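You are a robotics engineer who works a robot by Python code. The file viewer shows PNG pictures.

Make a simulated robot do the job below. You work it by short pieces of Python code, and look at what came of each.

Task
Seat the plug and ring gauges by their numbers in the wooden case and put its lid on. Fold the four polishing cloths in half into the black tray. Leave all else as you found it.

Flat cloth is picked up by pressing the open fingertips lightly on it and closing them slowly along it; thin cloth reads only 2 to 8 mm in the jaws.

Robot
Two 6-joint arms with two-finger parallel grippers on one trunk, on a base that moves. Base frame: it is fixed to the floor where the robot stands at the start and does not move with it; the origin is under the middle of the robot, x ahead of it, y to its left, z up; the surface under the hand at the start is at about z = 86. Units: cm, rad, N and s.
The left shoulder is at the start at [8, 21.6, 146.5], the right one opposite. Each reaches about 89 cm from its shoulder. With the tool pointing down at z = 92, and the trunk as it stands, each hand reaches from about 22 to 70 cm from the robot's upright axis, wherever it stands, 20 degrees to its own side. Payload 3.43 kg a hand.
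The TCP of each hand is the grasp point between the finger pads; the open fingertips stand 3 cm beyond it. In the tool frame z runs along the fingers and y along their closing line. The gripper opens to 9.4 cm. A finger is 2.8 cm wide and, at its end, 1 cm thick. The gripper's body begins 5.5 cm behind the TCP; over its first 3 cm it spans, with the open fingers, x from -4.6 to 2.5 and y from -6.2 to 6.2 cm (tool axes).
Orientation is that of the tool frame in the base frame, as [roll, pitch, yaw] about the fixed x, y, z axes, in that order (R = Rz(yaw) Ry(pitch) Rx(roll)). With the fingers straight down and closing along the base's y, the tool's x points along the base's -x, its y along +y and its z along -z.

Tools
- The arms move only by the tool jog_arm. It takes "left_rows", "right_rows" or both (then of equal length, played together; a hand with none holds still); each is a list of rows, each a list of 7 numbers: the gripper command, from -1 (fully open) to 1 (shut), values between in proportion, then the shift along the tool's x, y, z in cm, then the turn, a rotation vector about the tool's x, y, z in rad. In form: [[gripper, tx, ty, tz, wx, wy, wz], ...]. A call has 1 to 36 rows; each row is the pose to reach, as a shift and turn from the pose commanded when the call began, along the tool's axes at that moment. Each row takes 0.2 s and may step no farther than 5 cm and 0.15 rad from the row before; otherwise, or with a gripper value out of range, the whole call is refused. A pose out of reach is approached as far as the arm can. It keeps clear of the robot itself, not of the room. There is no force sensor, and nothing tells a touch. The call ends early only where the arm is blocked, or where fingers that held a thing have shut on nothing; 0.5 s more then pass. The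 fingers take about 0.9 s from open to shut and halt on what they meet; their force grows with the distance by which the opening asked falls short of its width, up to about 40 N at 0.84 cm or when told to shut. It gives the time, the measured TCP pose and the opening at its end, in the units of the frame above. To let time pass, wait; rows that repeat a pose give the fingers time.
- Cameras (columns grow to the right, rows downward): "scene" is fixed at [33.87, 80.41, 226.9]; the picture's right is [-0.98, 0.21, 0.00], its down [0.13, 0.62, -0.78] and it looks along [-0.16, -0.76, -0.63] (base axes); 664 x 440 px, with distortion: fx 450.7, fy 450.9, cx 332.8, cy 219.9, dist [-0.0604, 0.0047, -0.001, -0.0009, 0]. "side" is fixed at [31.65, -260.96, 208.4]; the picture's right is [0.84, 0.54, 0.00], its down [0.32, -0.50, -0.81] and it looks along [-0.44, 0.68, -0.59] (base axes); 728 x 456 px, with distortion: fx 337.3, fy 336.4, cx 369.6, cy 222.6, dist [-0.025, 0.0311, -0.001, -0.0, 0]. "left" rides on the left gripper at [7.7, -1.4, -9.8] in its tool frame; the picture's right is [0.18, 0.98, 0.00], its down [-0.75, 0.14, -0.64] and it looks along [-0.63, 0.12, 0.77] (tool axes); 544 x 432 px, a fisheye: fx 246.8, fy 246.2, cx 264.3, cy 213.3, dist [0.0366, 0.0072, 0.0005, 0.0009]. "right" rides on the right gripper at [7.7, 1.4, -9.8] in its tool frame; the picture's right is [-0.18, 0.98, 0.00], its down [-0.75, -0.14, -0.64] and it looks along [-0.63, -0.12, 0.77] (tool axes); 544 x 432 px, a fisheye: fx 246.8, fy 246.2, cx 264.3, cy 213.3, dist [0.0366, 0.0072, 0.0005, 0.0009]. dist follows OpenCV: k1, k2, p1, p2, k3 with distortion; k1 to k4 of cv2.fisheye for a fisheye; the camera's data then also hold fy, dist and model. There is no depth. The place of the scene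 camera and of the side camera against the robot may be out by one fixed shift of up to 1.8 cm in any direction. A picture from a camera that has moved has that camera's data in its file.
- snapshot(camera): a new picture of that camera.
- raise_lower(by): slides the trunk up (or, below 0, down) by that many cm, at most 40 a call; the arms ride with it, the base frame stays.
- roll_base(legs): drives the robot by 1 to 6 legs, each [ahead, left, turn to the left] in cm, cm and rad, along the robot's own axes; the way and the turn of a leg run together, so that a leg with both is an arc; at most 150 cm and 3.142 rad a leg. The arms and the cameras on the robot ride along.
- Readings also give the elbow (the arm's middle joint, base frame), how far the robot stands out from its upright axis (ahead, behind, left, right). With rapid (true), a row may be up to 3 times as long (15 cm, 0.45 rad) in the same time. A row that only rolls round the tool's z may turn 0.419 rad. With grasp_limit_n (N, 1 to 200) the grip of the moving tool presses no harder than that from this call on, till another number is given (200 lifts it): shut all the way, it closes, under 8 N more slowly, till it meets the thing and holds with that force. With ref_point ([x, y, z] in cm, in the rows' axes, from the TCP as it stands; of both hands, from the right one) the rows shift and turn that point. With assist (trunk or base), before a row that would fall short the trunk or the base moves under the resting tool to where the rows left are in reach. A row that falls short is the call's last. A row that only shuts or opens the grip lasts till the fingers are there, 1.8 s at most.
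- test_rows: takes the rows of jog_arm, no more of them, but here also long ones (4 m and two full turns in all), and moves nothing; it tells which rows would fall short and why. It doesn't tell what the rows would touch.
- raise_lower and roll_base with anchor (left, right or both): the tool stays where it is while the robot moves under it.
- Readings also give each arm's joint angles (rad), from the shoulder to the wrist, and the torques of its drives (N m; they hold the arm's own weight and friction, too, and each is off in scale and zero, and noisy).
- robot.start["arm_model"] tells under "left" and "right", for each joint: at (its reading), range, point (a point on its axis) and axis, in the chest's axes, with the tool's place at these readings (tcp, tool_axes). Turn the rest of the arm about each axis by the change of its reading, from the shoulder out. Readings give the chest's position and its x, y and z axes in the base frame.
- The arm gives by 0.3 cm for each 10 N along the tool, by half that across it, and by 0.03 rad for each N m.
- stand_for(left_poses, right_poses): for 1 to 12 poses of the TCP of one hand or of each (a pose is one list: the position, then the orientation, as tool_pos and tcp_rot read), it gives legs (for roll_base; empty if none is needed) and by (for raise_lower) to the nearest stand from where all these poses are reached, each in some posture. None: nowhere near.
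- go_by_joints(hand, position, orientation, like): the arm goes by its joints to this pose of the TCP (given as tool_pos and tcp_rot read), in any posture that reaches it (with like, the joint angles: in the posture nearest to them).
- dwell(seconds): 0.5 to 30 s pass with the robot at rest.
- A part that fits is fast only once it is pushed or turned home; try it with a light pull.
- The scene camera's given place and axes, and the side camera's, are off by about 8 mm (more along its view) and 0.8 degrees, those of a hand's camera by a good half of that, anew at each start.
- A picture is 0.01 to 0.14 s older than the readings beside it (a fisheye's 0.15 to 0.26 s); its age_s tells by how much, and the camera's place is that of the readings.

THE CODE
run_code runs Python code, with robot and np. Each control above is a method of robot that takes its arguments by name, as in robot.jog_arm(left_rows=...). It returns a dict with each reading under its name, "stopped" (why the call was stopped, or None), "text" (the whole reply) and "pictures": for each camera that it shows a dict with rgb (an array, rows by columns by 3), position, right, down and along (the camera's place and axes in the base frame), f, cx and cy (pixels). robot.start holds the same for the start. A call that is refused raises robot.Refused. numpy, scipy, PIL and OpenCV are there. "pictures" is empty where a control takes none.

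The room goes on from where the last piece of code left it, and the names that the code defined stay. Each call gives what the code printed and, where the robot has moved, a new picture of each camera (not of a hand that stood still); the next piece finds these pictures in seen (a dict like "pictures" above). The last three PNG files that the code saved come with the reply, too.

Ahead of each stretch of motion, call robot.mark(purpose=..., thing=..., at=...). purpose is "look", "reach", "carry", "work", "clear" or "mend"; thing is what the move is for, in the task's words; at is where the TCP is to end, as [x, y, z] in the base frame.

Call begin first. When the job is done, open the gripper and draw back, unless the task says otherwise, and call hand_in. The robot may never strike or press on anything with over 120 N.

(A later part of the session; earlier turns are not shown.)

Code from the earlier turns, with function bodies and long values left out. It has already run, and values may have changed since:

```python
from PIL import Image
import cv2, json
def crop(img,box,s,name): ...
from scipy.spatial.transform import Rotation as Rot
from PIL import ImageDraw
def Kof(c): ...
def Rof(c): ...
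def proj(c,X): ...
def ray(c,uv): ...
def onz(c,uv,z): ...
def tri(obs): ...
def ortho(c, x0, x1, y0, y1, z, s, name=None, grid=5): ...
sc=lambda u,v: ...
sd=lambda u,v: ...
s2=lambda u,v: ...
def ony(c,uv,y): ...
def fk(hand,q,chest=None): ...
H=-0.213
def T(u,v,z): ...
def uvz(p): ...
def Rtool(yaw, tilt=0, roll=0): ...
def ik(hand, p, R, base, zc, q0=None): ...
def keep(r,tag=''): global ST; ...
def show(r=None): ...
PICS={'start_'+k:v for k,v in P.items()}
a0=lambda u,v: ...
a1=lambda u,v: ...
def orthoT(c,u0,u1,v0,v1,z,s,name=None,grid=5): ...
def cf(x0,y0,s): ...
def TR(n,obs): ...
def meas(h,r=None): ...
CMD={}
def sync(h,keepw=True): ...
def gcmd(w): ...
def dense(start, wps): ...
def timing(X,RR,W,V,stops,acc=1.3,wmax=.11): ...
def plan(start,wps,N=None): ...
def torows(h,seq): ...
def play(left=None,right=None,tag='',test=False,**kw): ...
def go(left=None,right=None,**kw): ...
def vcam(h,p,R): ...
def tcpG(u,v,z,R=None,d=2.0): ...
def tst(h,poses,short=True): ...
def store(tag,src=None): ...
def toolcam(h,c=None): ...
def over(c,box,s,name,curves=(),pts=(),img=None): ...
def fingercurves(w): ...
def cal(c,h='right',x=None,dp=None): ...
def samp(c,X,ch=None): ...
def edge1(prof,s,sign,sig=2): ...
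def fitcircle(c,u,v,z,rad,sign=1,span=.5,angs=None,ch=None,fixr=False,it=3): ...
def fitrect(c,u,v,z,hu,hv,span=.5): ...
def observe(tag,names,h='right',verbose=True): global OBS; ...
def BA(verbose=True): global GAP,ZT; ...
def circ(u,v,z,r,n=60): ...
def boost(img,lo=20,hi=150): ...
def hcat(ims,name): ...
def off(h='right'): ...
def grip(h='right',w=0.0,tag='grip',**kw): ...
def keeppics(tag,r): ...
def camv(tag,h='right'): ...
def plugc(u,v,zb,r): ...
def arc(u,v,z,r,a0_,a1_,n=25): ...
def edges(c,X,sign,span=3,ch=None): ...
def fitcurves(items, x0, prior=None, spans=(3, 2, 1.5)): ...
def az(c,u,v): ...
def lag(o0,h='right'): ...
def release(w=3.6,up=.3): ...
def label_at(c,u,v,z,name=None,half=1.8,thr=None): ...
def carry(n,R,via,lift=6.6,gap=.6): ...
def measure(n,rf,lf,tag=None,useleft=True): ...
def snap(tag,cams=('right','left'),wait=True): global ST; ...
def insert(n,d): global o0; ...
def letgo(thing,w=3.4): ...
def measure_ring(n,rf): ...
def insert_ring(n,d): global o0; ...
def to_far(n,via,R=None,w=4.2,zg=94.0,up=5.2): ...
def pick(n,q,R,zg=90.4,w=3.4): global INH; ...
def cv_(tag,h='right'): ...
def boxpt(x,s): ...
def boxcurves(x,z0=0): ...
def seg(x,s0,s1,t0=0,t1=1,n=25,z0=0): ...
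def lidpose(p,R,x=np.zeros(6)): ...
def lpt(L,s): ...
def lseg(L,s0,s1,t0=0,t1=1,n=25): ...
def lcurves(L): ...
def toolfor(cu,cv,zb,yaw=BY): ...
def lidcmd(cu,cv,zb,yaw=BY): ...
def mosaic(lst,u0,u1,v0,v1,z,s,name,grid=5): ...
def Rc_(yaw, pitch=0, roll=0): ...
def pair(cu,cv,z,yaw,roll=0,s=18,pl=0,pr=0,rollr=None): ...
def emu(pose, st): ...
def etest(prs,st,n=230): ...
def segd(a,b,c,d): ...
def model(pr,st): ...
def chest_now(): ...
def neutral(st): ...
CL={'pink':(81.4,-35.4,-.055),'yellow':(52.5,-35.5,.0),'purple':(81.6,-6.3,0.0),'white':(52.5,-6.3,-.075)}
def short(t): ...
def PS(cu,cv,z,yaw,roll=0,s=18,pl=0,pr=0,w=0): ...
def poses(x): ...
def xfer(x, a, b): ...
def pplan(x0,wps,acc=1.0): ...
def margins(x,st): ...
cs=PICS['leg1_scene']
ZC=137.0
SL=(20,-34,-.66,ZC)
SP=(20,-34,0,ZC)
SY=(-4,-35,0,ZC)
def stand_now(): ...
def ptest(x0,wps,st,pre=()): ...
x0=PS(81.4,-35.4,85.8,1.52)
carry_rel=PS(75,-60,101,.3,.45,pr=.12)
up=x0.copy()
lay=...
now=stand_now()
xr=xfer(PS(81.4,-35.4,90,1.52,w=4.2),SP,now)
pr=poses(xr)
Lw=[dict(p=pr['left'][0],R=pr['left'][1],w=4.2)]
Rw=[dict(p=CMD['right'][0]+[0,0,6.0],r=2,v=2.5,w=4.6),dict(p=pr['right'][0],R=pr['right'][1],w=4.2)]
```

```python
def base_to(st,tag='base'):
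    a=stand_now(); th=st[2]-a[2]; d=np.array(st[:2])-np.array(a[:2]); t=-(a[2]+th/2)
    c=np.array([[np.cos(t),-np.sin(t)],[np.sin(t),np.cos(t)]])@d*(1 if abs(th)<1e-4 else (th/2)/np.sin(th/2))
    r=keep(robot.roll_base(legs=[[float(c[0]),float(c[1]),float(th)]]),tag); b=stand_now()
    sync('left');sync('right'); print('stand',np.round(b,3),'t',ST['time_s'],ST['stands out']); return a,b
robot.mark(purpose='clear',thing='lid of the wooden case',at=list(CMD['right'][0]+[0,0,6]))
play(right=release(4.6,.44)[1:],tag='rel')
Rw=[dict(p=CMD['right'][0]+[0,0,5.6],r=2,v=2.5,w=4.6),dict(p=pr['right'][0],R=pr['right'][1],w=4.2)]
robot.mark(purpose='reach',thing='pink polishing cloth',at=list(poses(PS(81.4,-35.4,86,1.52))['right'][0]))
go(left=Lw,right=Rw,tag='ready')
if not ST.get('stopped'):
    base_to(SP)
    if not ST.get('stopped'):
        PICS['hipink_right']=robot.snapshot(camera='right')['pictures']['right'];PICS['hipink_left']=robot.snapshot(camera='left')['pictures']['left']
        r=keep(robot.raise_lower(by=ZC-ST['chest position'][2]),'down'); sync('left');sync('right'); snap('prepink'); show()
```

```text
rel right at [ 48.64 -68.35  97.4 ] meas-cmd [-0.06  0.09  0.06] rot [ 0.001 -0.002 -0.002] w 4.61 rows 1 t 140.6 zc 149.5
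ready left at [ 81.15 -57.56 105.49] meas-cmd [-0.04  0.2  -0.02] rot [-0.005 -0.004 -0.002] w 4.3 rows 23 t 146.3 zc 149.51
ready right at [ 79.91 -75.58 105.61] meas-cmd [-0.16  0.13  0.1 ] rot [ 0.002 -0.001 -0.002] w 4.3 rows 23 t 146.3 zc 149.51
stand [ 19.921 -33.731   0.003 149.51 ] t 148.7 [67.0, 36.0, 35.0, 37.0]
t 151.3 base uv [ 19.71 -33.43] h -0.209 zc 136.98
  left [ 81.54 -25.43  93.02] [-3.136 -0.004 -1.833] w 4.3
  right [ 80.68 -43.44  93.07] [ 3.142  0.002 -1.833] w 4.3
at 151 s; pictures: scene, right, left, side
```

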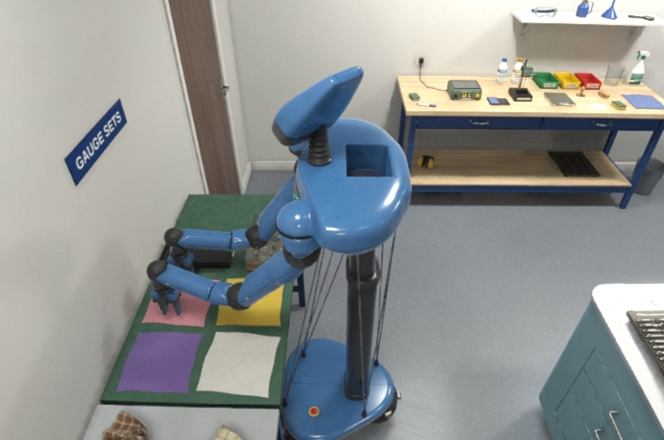

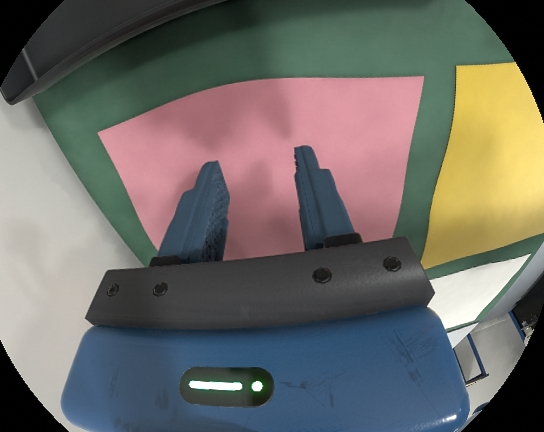

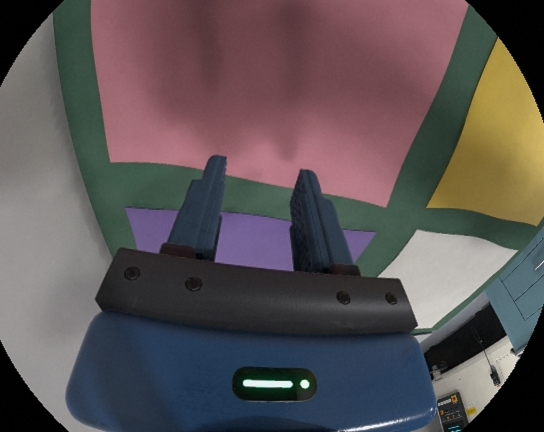

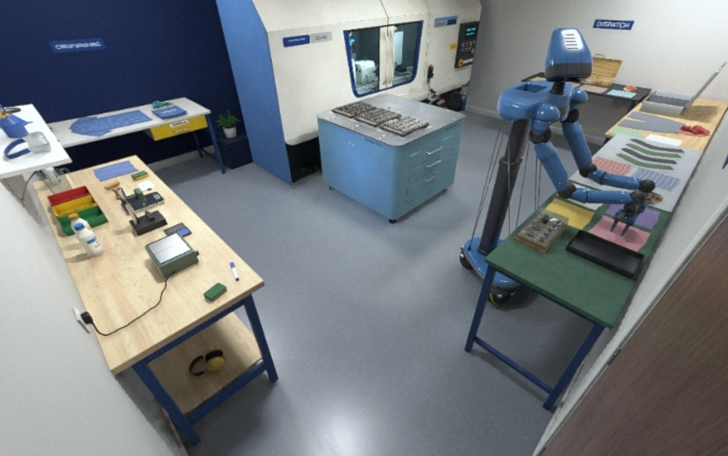

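```python
def corner(c,uv,z=86.15):
    g=c['rgb'].astype(np.float32).mean(2); p=cv2.cornerSubPix(g,np.array([[uv]],np.float32),(4,4),(-1,-1),(3,30,.01))[0,0]
    return uvz(onz(c,p,z))[:2]
cr=cv_('prepink'); cl=cv_('prepink','left')
C={'FR':corner(cr,(97,132)),'NR':corner(cr,(424,76)),'FL':corner(cl,(109,162)),'NL':corner(cl,(387,207))}; print({k:v.round(2) for k,v in C.items()})
print('yellow FR',corner(cr,(457,66)),'FL',corner(cl,(428,207)),corner(cr,(424,266)))
ims=[]
for c in (cr,cl):
    orthoT(c,62,100,-54,-16,86.15,17,'t.png'); ims.append(Image.open('t.png').copy())
hcat(ims,'a.png')
hcat([over(cal(toolcam('left',PICS['prepink_left']),'left'),(185,140,345,230),8,None,fingercurves(4.3+.2))],'b.png')
```

```text
{'FR': array([ 92.89, -48.6 ]), 'NR': array([ 67.89, -47.02]), 'FL': array([ 94.49, -23.65]), 'NL': array([ 69.39, -22.02])}
yellow FR [ 64.98352419 -47.71545306] FL [ 64.66699485 -22.66943389] [ 63.58115392 -22.90516259]
at 151 s; pictures: t.png, a.png, b.png
```

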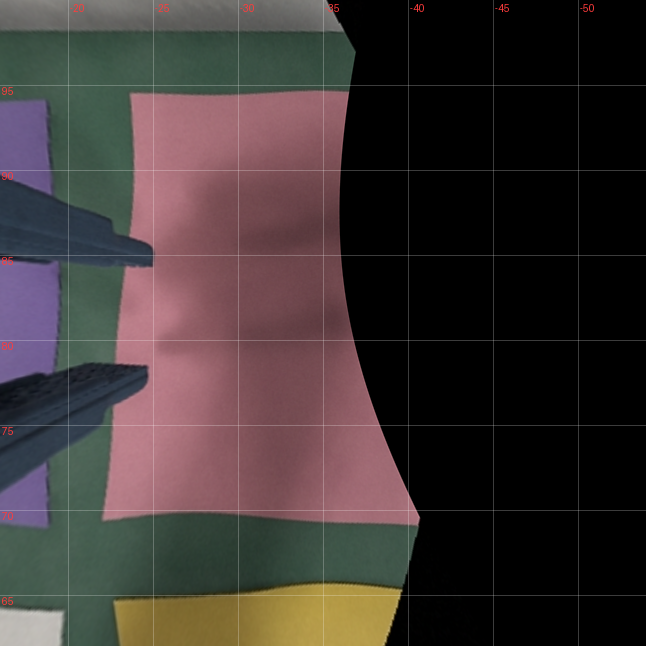

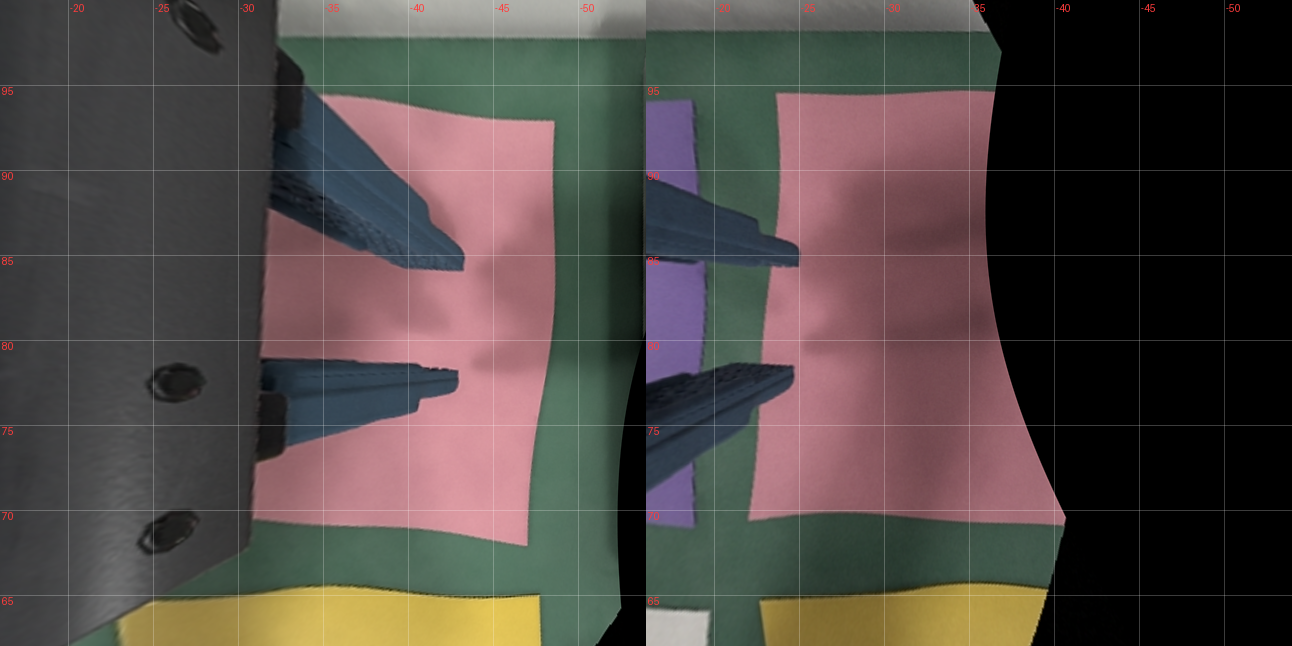

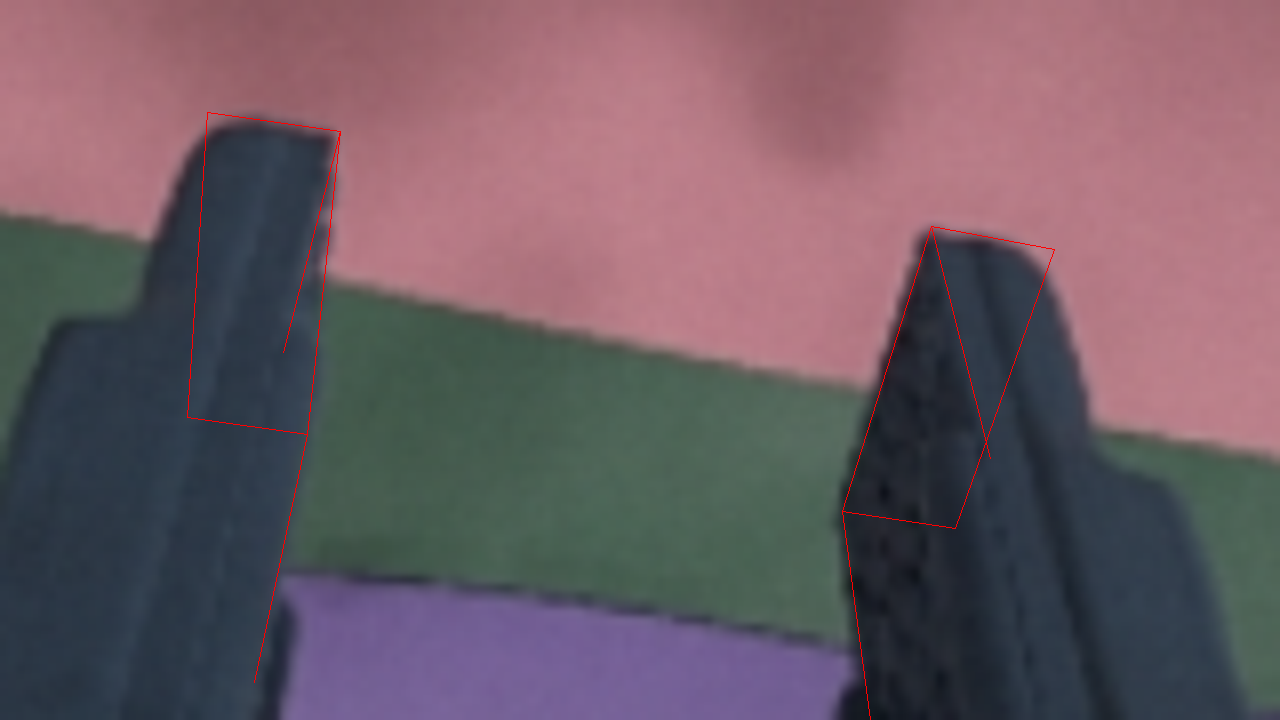

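```python
def pair_now(like):
    # pair state from the commanded poses
    x=like.copy(); tl=CMD['left'][0]+3*CMD['left'][1][:,2]; tr=CMD['right'][0]+3*CMD['right'][1][:,2]
    c=uvz((tl+tr)/2); d=uvz(tl-tr); x[:3]=c; x[3]=np.arctan2(d[1],d[0]); x[5]=np.hypot(d[0],d[1]); return x
def pplay(seq,tag,test=False):
    global PX
    L=[[*poses(x)['left'],x[8]] for x in seq]; R=[[*poses(x)['right'],x[8]] for x in seq]
    r=play(left=L,right=R,tag=tag,test=test)
    if not test: PX=seq[-1].copy()
    return r
def pgo(wps,tag,acc=1.0):
    seq=pplan(PX,wps,acc); t=pplay(seq,tag,True)['text']
    if 'every row' not in t: print(t); return False
    pplay(seq,tag); return not ST.get('stopped')
PX=pair_now(PS(0,0,0,0,w=4.3)); print(PX.round(2))
xp=PS(81.35,-35.75,85.95,1.50,w=4.3); xa=xp.copy(); xa[2]=87.8
robot.mark(purpose='reach',thing='pink polishing cloth',at=list(poses(xp)['right'][0]))
print(ST['left_joint torques'],ST['right_joint torques'])
pgo([(xa,1.2,1.6),(xp,0,.9)],'press'); print(ST['left_joint torques'],ST['right_joint torques'])
```

```text
[ 81.1  -34.43  90.11   1.52   0.    18.     0.     0.     4.3 ]
[-2.64, 23.25, -0.72, 6.8, -0.09, -0.23, -0.28] [-0.32, 16.92, -0.25, 6.78, -0.07, 0.07, -0.04]
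press left at [ 82.02 -26.76  89.15] meas-cmd [0.03 0.02 0.2 ] rot [-0.002 -0.001  0.001] w 4.3 rows 5 t 152.8 zc 137.0
press right at [ 80.69 -44.77  89.15] meas-cmd [-0.02 -0.05  0.2 ] rot [ 0.  0. -0.] w 4.3 rows 5 t 152.8 zc 137.0
[-2.81, 20.04, -0.77, 5.7, -0.06, -0.07, -0.32] [-0.21, 14.72, -0.24, 5.79, -0.12, 0.0, -0.02]
at 153 s; pictures: scene, right, left, side
```

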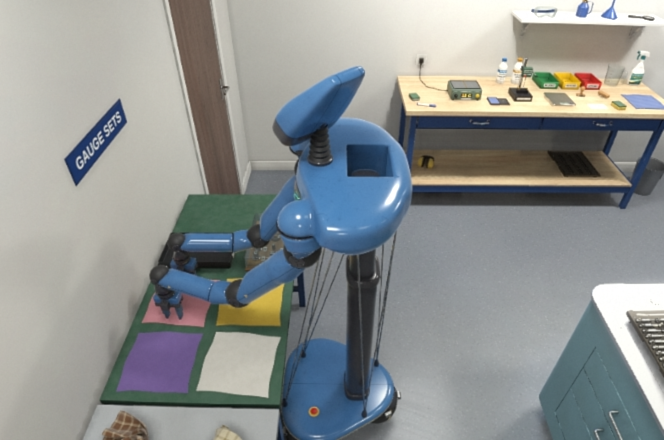

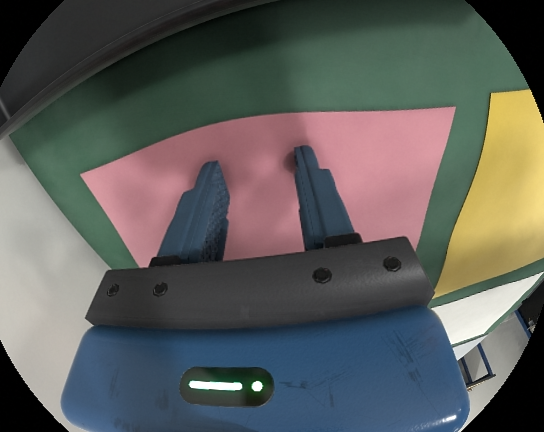

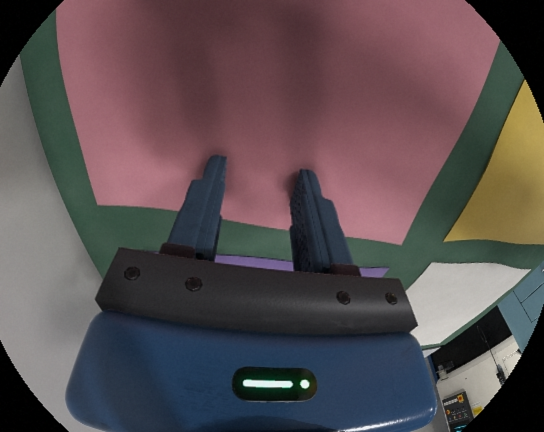

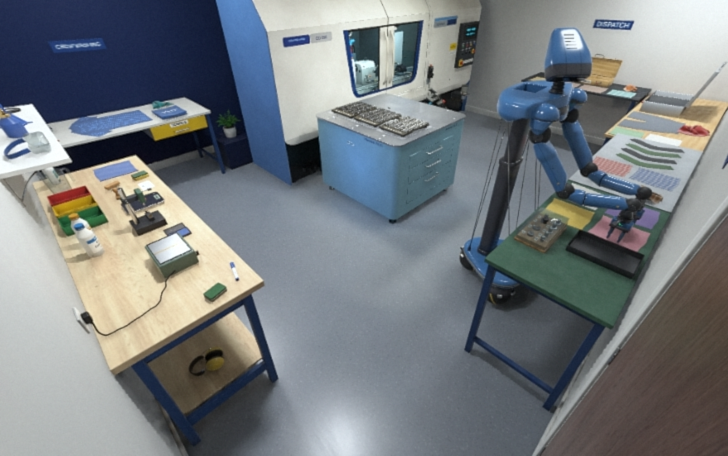

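```python
def setw(x,w): y=x.copy(); y[8]=w; return y
robot.mark(purpose='work',thing='pink polishing cloth',at=list(CMD['right'][0]))
pplay([setw(PX,w) for w in (3.7,3.1,2.5,1.9,1.3,0.0)],'pinch'); snap('pinchpink')
ims=[]
for h in ('right','left'):
    orthoT(cv_('pinchpink',h),62,100,-54,-16,86.15,17,'t.png'); ims.append(Image.open('t.png').copy())
hcat(ims,'a.png'); import os; os.remove('t.png')
```

```text
pinch left at [ 81.99 -26.79  89.14] meas-cmd [ 0.   -0.02  0.19] rot [-0.001 -0.003  0.001] w 0.0 rows 6 t 156.8 zc 136.99
pinch right at [ 80.63 -44.73  89.14] meas-cmd [-0.09  0.    0.19] rot [-0.003  0.001 -0.002] w 0.0 rows 6 t 156.8 zc 136.99
at 157 s; pictures: scene, right, left, side, a.png
```

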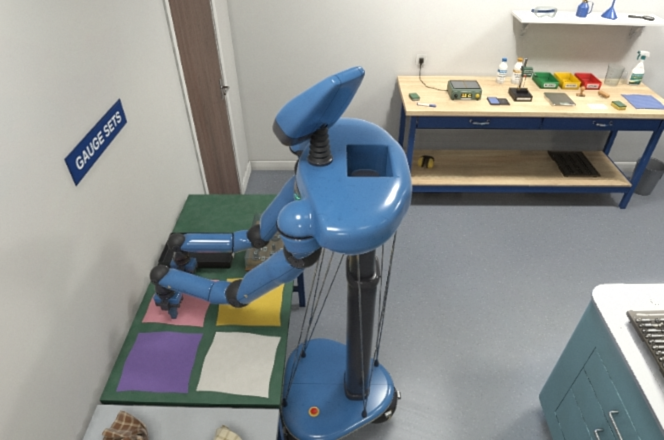

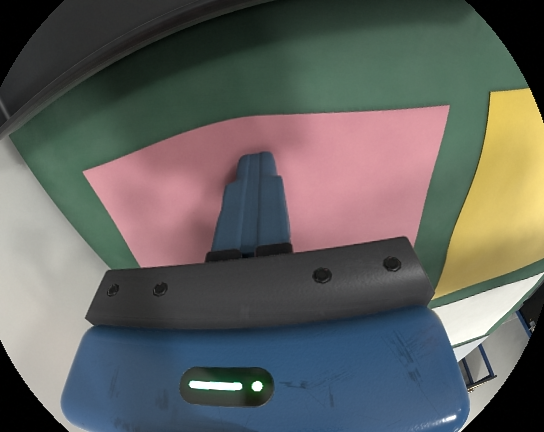

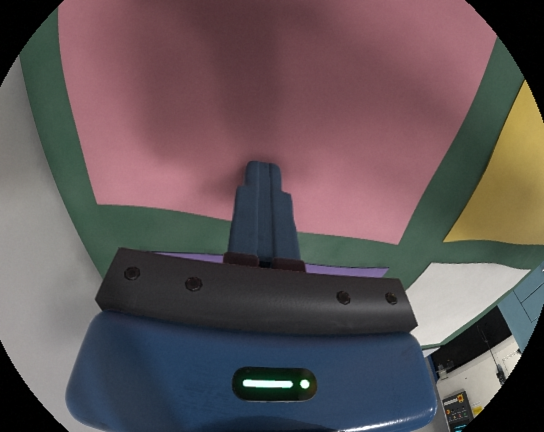

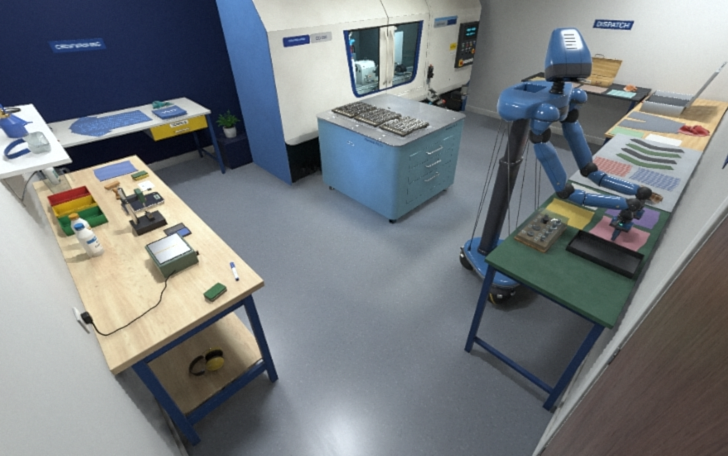

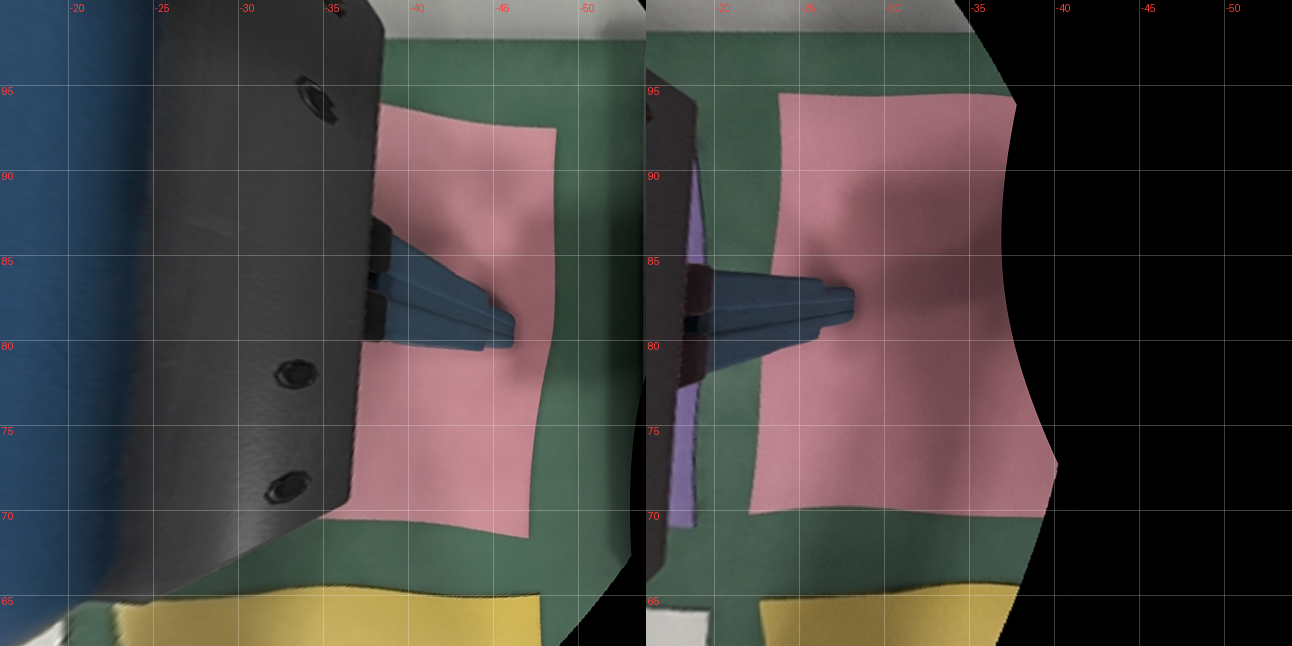

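```python
def setz(x,z,w=None):
    y=x.copy(); y[2]=z
    if w is not None: y[8]=w
    return y
robot.mark(purpose='mend',thing='pink polishing cloth',at=list(CMD['right'][0]))
xp=PS(81.35,-35.75,85.88,1.50,w=8.4)
pplay([setz(xp,86.5,0),setz(xp,86.9,0),setz(xp,86.9,8.4),setz(xp,86.5),setz(xp,86.1),setz(xp,85.88)],'press')
print(ST['left_joint torques'],ST['right_joint torques'])
pplay([setz(xp,85.88-.004*k,8.4-.45*(k+1)) for k in range(7)],'half'); snap('halfpink')
def two(tag,u0,v1,name='a.png',z=86.15):
    ims=[]
    for h in ('right','left'):
        orthoT(cv_(tag,h),u0,u0+38,v1-38,v1,z,17,'/tmp/t.png'); ims.append(Image.open('/tmp/t.png').copy())
    hcat(ims,name)
two('halfpink',62,-16)
```

```text
press left at [ 81.99 -26.75  89.15] meas-cmd [0.   0.02 0.27] rot [ 0.001 -0.002  0.001] w 8.44 rows 6 t 159.8 zc 137.01
press right at [ 80.7  -44.75  89.14] meas-cmd [-0.01 -0.02  0.26] rot [-0.003  0.001 -0.002] w 8.37 rows 6 t 159.8 zc 137.01
[-2.34, 19.56, -1.19, 5.57, -0.03, -0.15, -0.35] [-0.86, 14.38, -0.2, 4.81, -0.03, -0.04, -0.06]
half left at [ 81.95 -26.8   89.15] meas-cmd [-0.04 -0.03  0.29] rot [ 0.003 -0.003 -0.   ] w 5.27 rows 7 t 163.0 zc 136.98
half right at [ 80.6  -44.72  89.15] meas-cmd [-0.12  0.    0.29] rot [ 0.001 -0.002 -0.002] w 5.22 rows 7 t 163.0 zc 136.98
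at 164 s; pictures: scene, right, left, side, t.png, a.png
```

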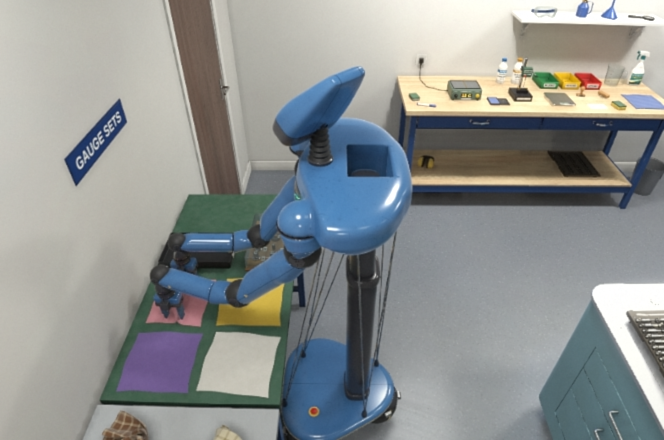

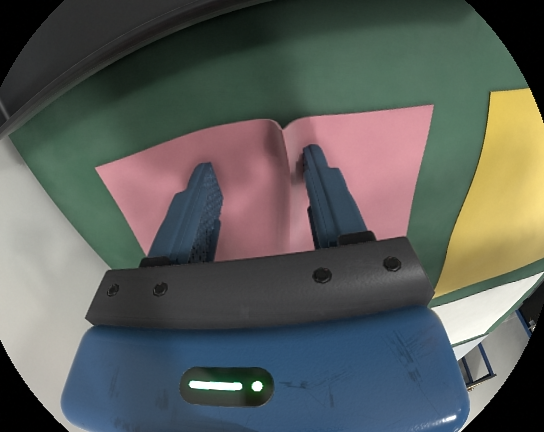

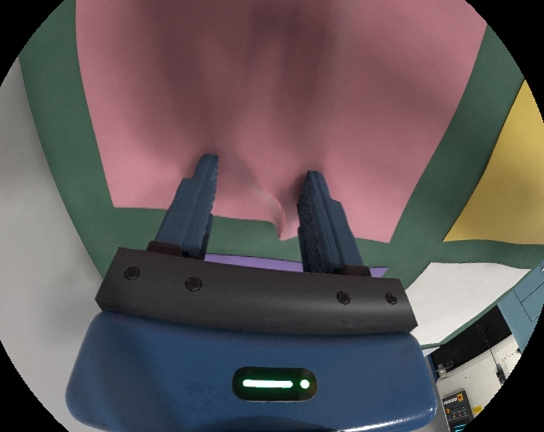

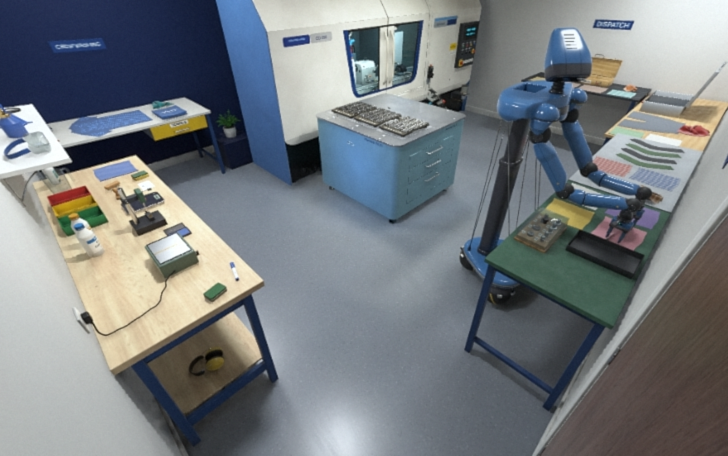

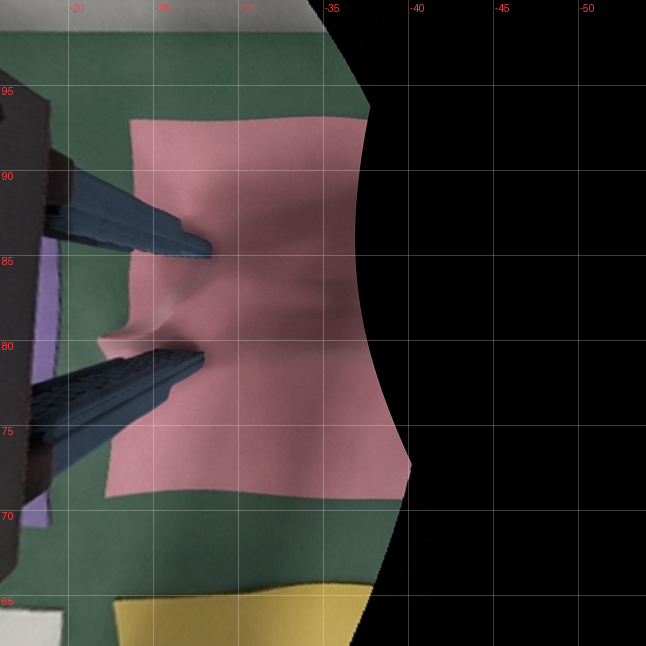

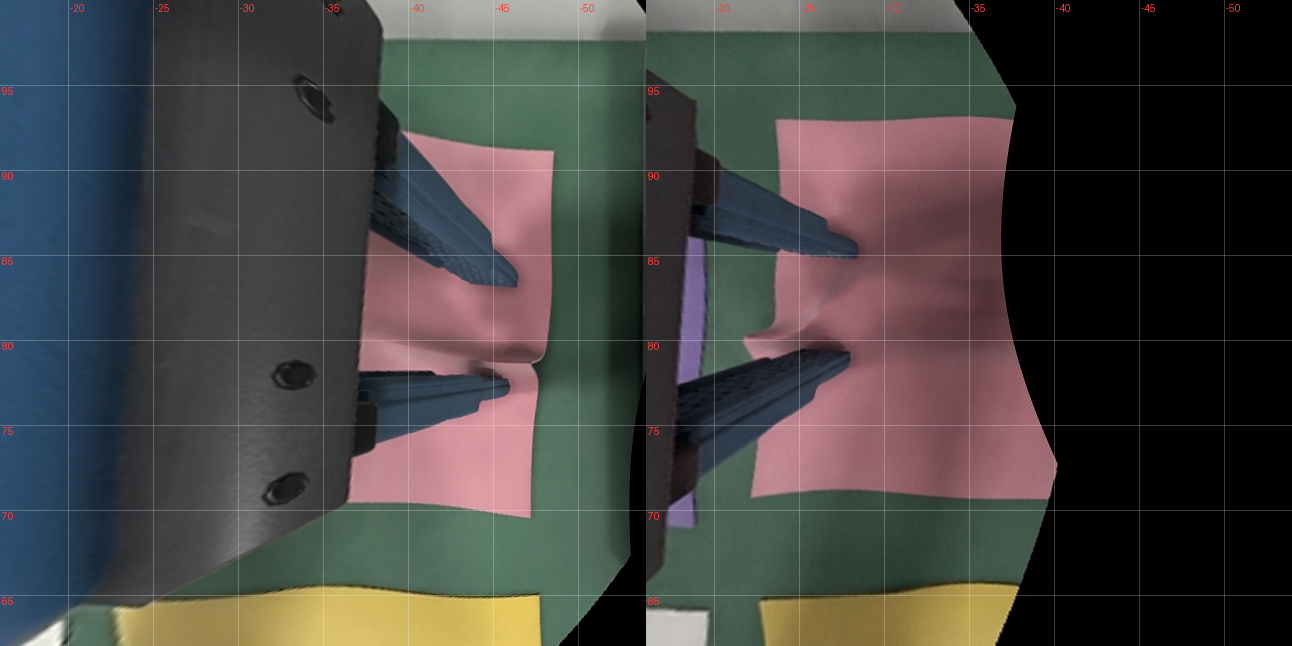

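```python
robot.mark(purpose='work',thing='pink polishing cloth',at=list(CMD['right'][0]))
pplay([setz(xp,85.86,w) for w in (4.5,3.7,2.9,2.1,1.3,0.0)],'pinch'); snap('pinchpink')
def two(tag,u0,v1,name='a.png',z=86.15):
    ims=[Image.fromarray(orthoT(cv_(tag,h),u0,u0+38,v1-38,v1,z,17)) for h in ('right','left')]
    for I in ims:
        D=ImageDraw.Draw(I,'RGBA')
        for x in range(int(np.ceil(u0/5)*5),int(u0+38),5): D.line([(0,(u0+38-x)*17),(646,(u0+38-x)*17)],fill=(255,255,255,60)); D.text((2,(u0+38-x)*17),str(x),fill=(255,60,60,255))
        for y in range(int(np.ceil((v1-38)/5)*5),int(v1),5): D.line([((v1-y)*17,0),((v1-y)*17,646)],fill=(255,255,255,60)); D.text(((v1-y)*17+2,2),str(y),fill=(255,60,60,255))
    hcat(ims,name)
two('pinchpink',62,-16)
```

```text
pinch left at [ 81.97 -26.87  89.16] meas-cmd [-0.01 -0.1   0.3 ] rot [-0.008 -0.003  0.007] w 0.49 rows 6 t 171.2 zc 136.99
pinch right at [ 80.6  -44.59  89.16] meas-cmd [-0.12  0.14  0.3 ] rot [ 0.003 -0.003  0.005] w 0.41 rows 6 t 171.2 zc 136.99
at 172 s; pictures: scene, right, left, side, a.png
```

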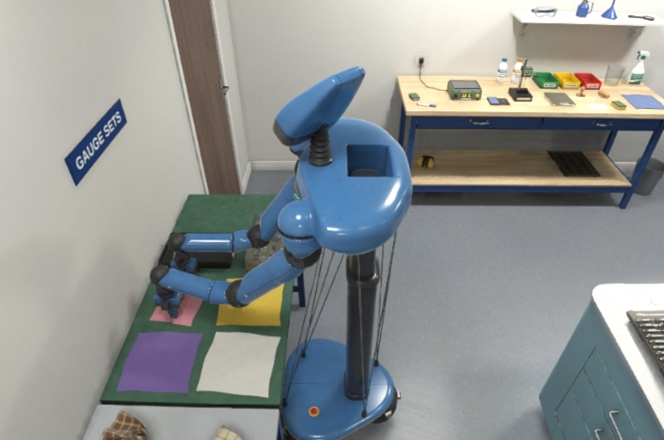

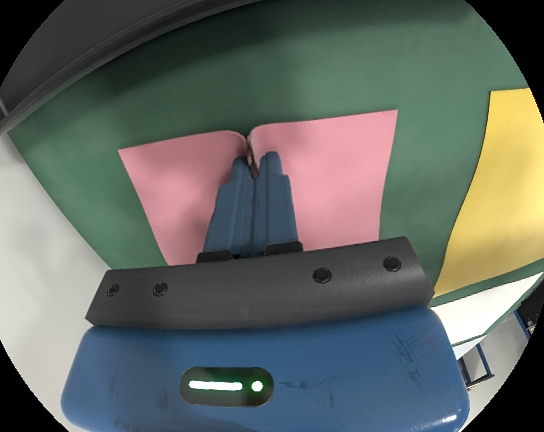

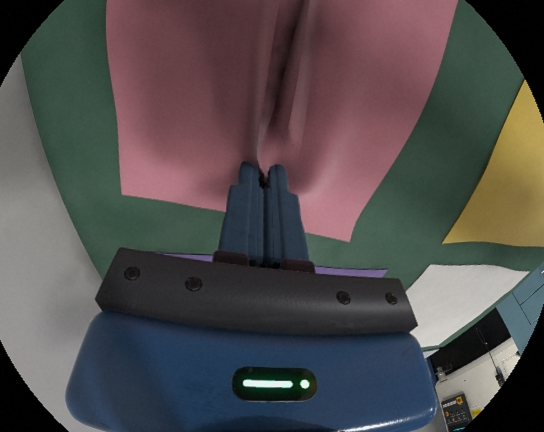

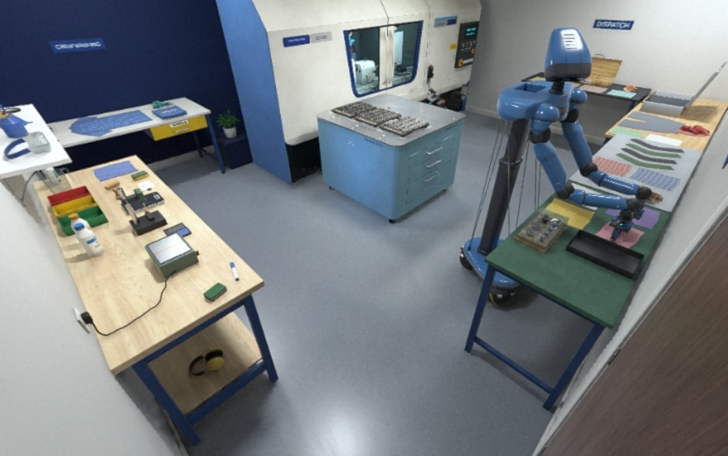

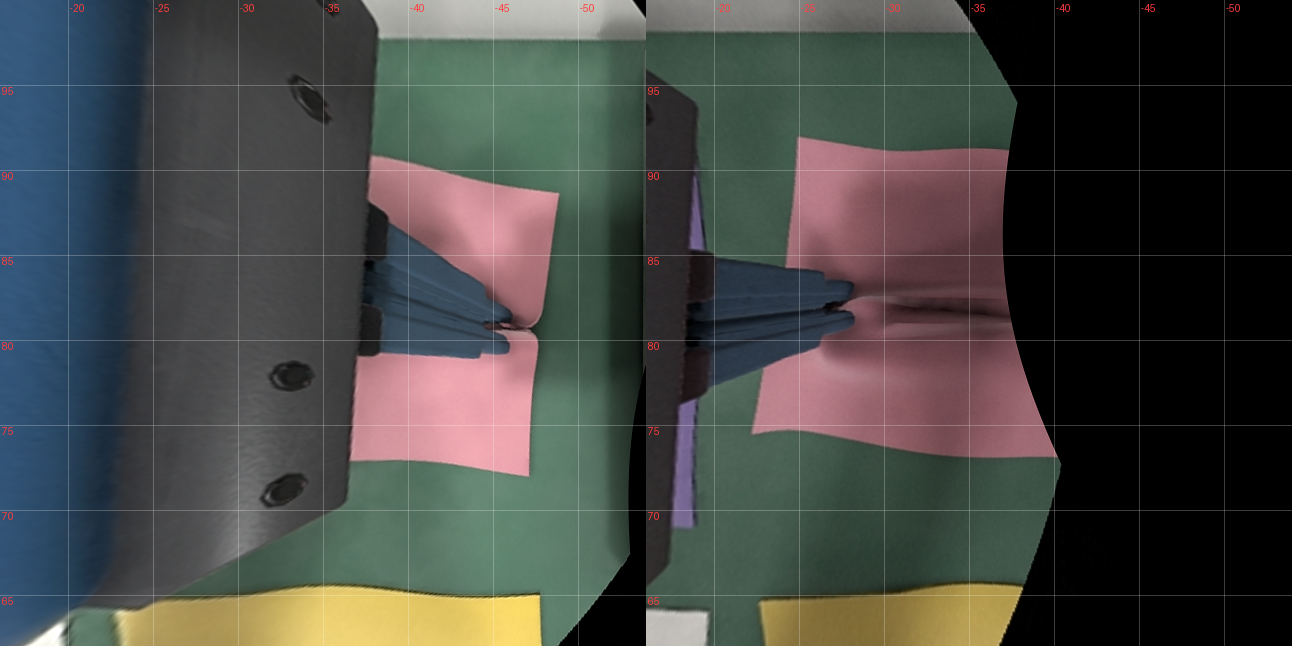

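```python
crop(boost(PICS['pinchpink_left']['rgb'],10,150),(190,0,370,250),4,'a.png')
crop(boost(PICS['pinchpink_right']['rgb'],10,220),(200,110,320,210),8,'b.png')
crop(boost(PICS['halfpink_left']['rgb'],10,150),(170,0,370,270),4,'c.png')
```

```text
at 172 s; pictures: a.png, b.png, c.png
```

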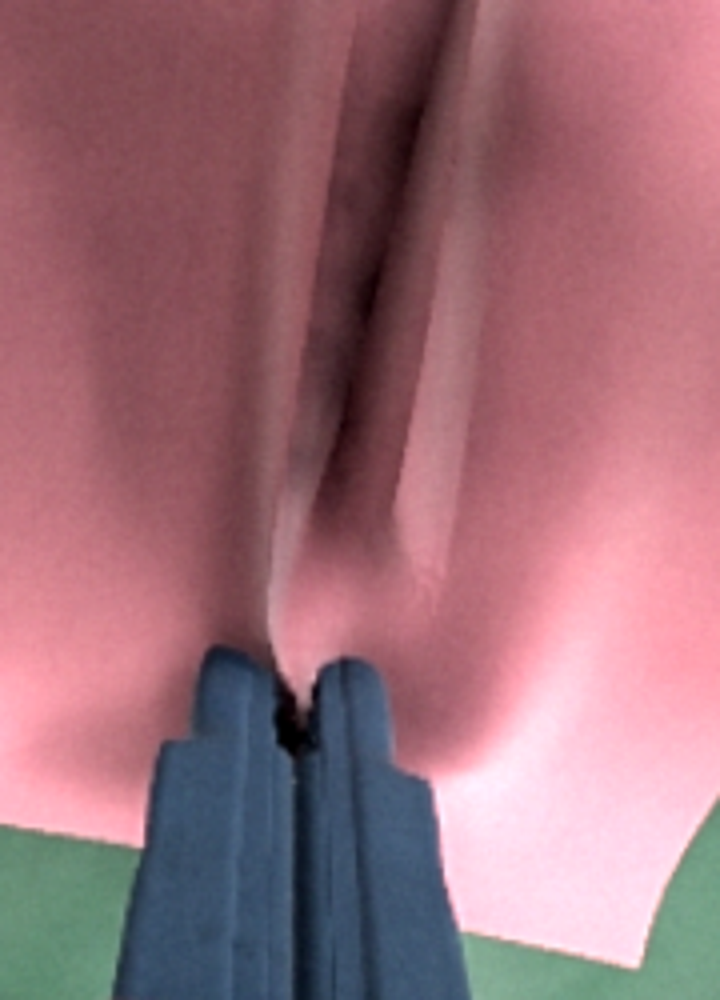

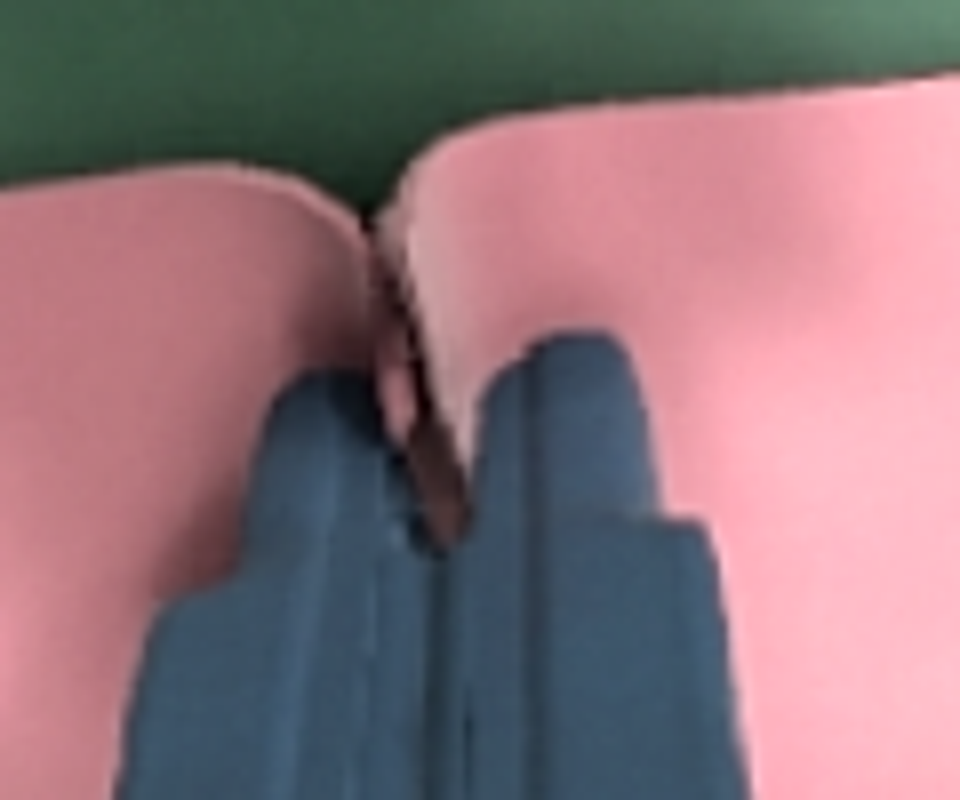

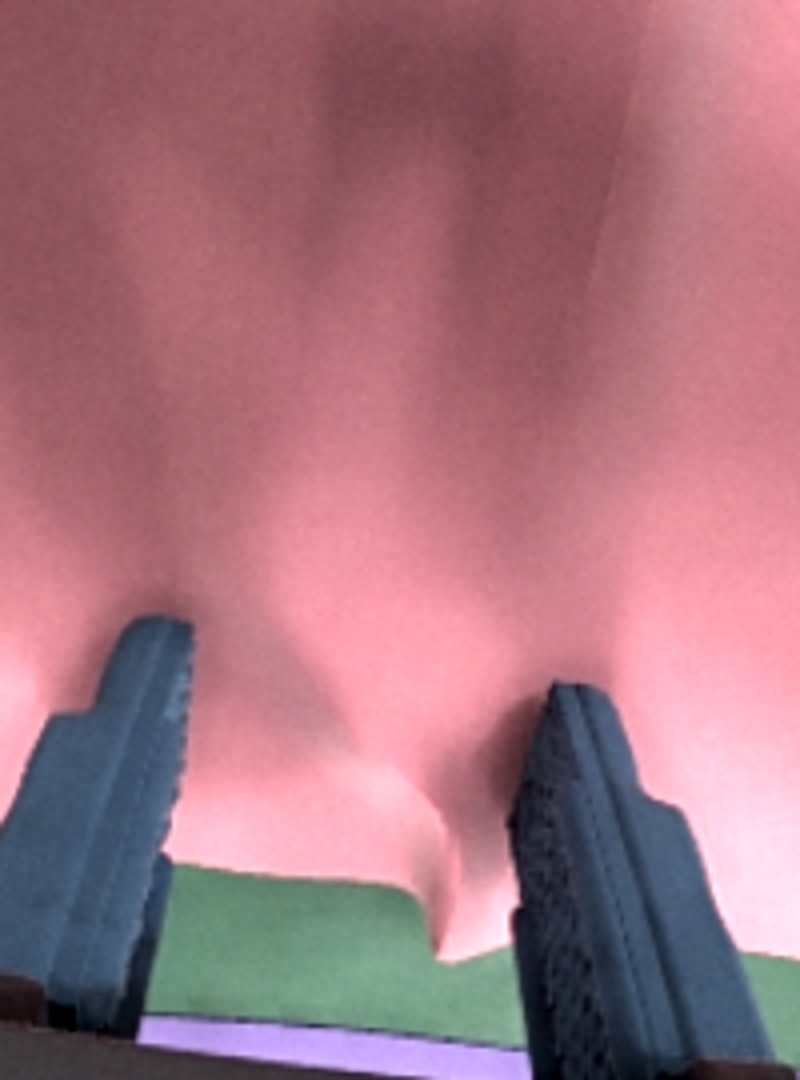

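```python
up=setz(PX,98.0,0); up[4]=.3; up[5]=17.8
carry_rel=PS(75,-60,100.5,.3,.45,17.8,pr=.12)
robot.mark(purpose='carry',thing='pink polishing cloth',at=list(poses(PS(80,-60,87.5,0,.45))['right'][0]))
ok=pgo([(up,3.5,2.0),(xfer(carry_rel,SL,stand_now()),0,2.5)],'lift'); snap('liftpink')
hcat([over(cv_('liftpink'),(170,0,380,260),3.2,None,img=boost(PICS['liftpink_right']['rgb'],10,220)),over(cv_('liftpink','left'),(170,0,380,260),3.2,None,img=boost(PICS['liftpink_left']['rgb'],10,160))],'a.png')
```

```text
lift left at [ 83.05 -11.92 103.15] meas-cmd [ 0.02 -0.03 -0.04] rot [-0.001  0.006  0.003] w 0.25 rows 15 t 175.3 zc 136.98
lift right at [ 72.66 -26.84 103.13] meas-cmd [-0.01 -0.03 -0.04] rot [-0.003 -0.001 -0.002] w 0.41 rows 15 t 175.3 zc 136.98
at 176 s; pictures: scene, right, left, side, a.png
```

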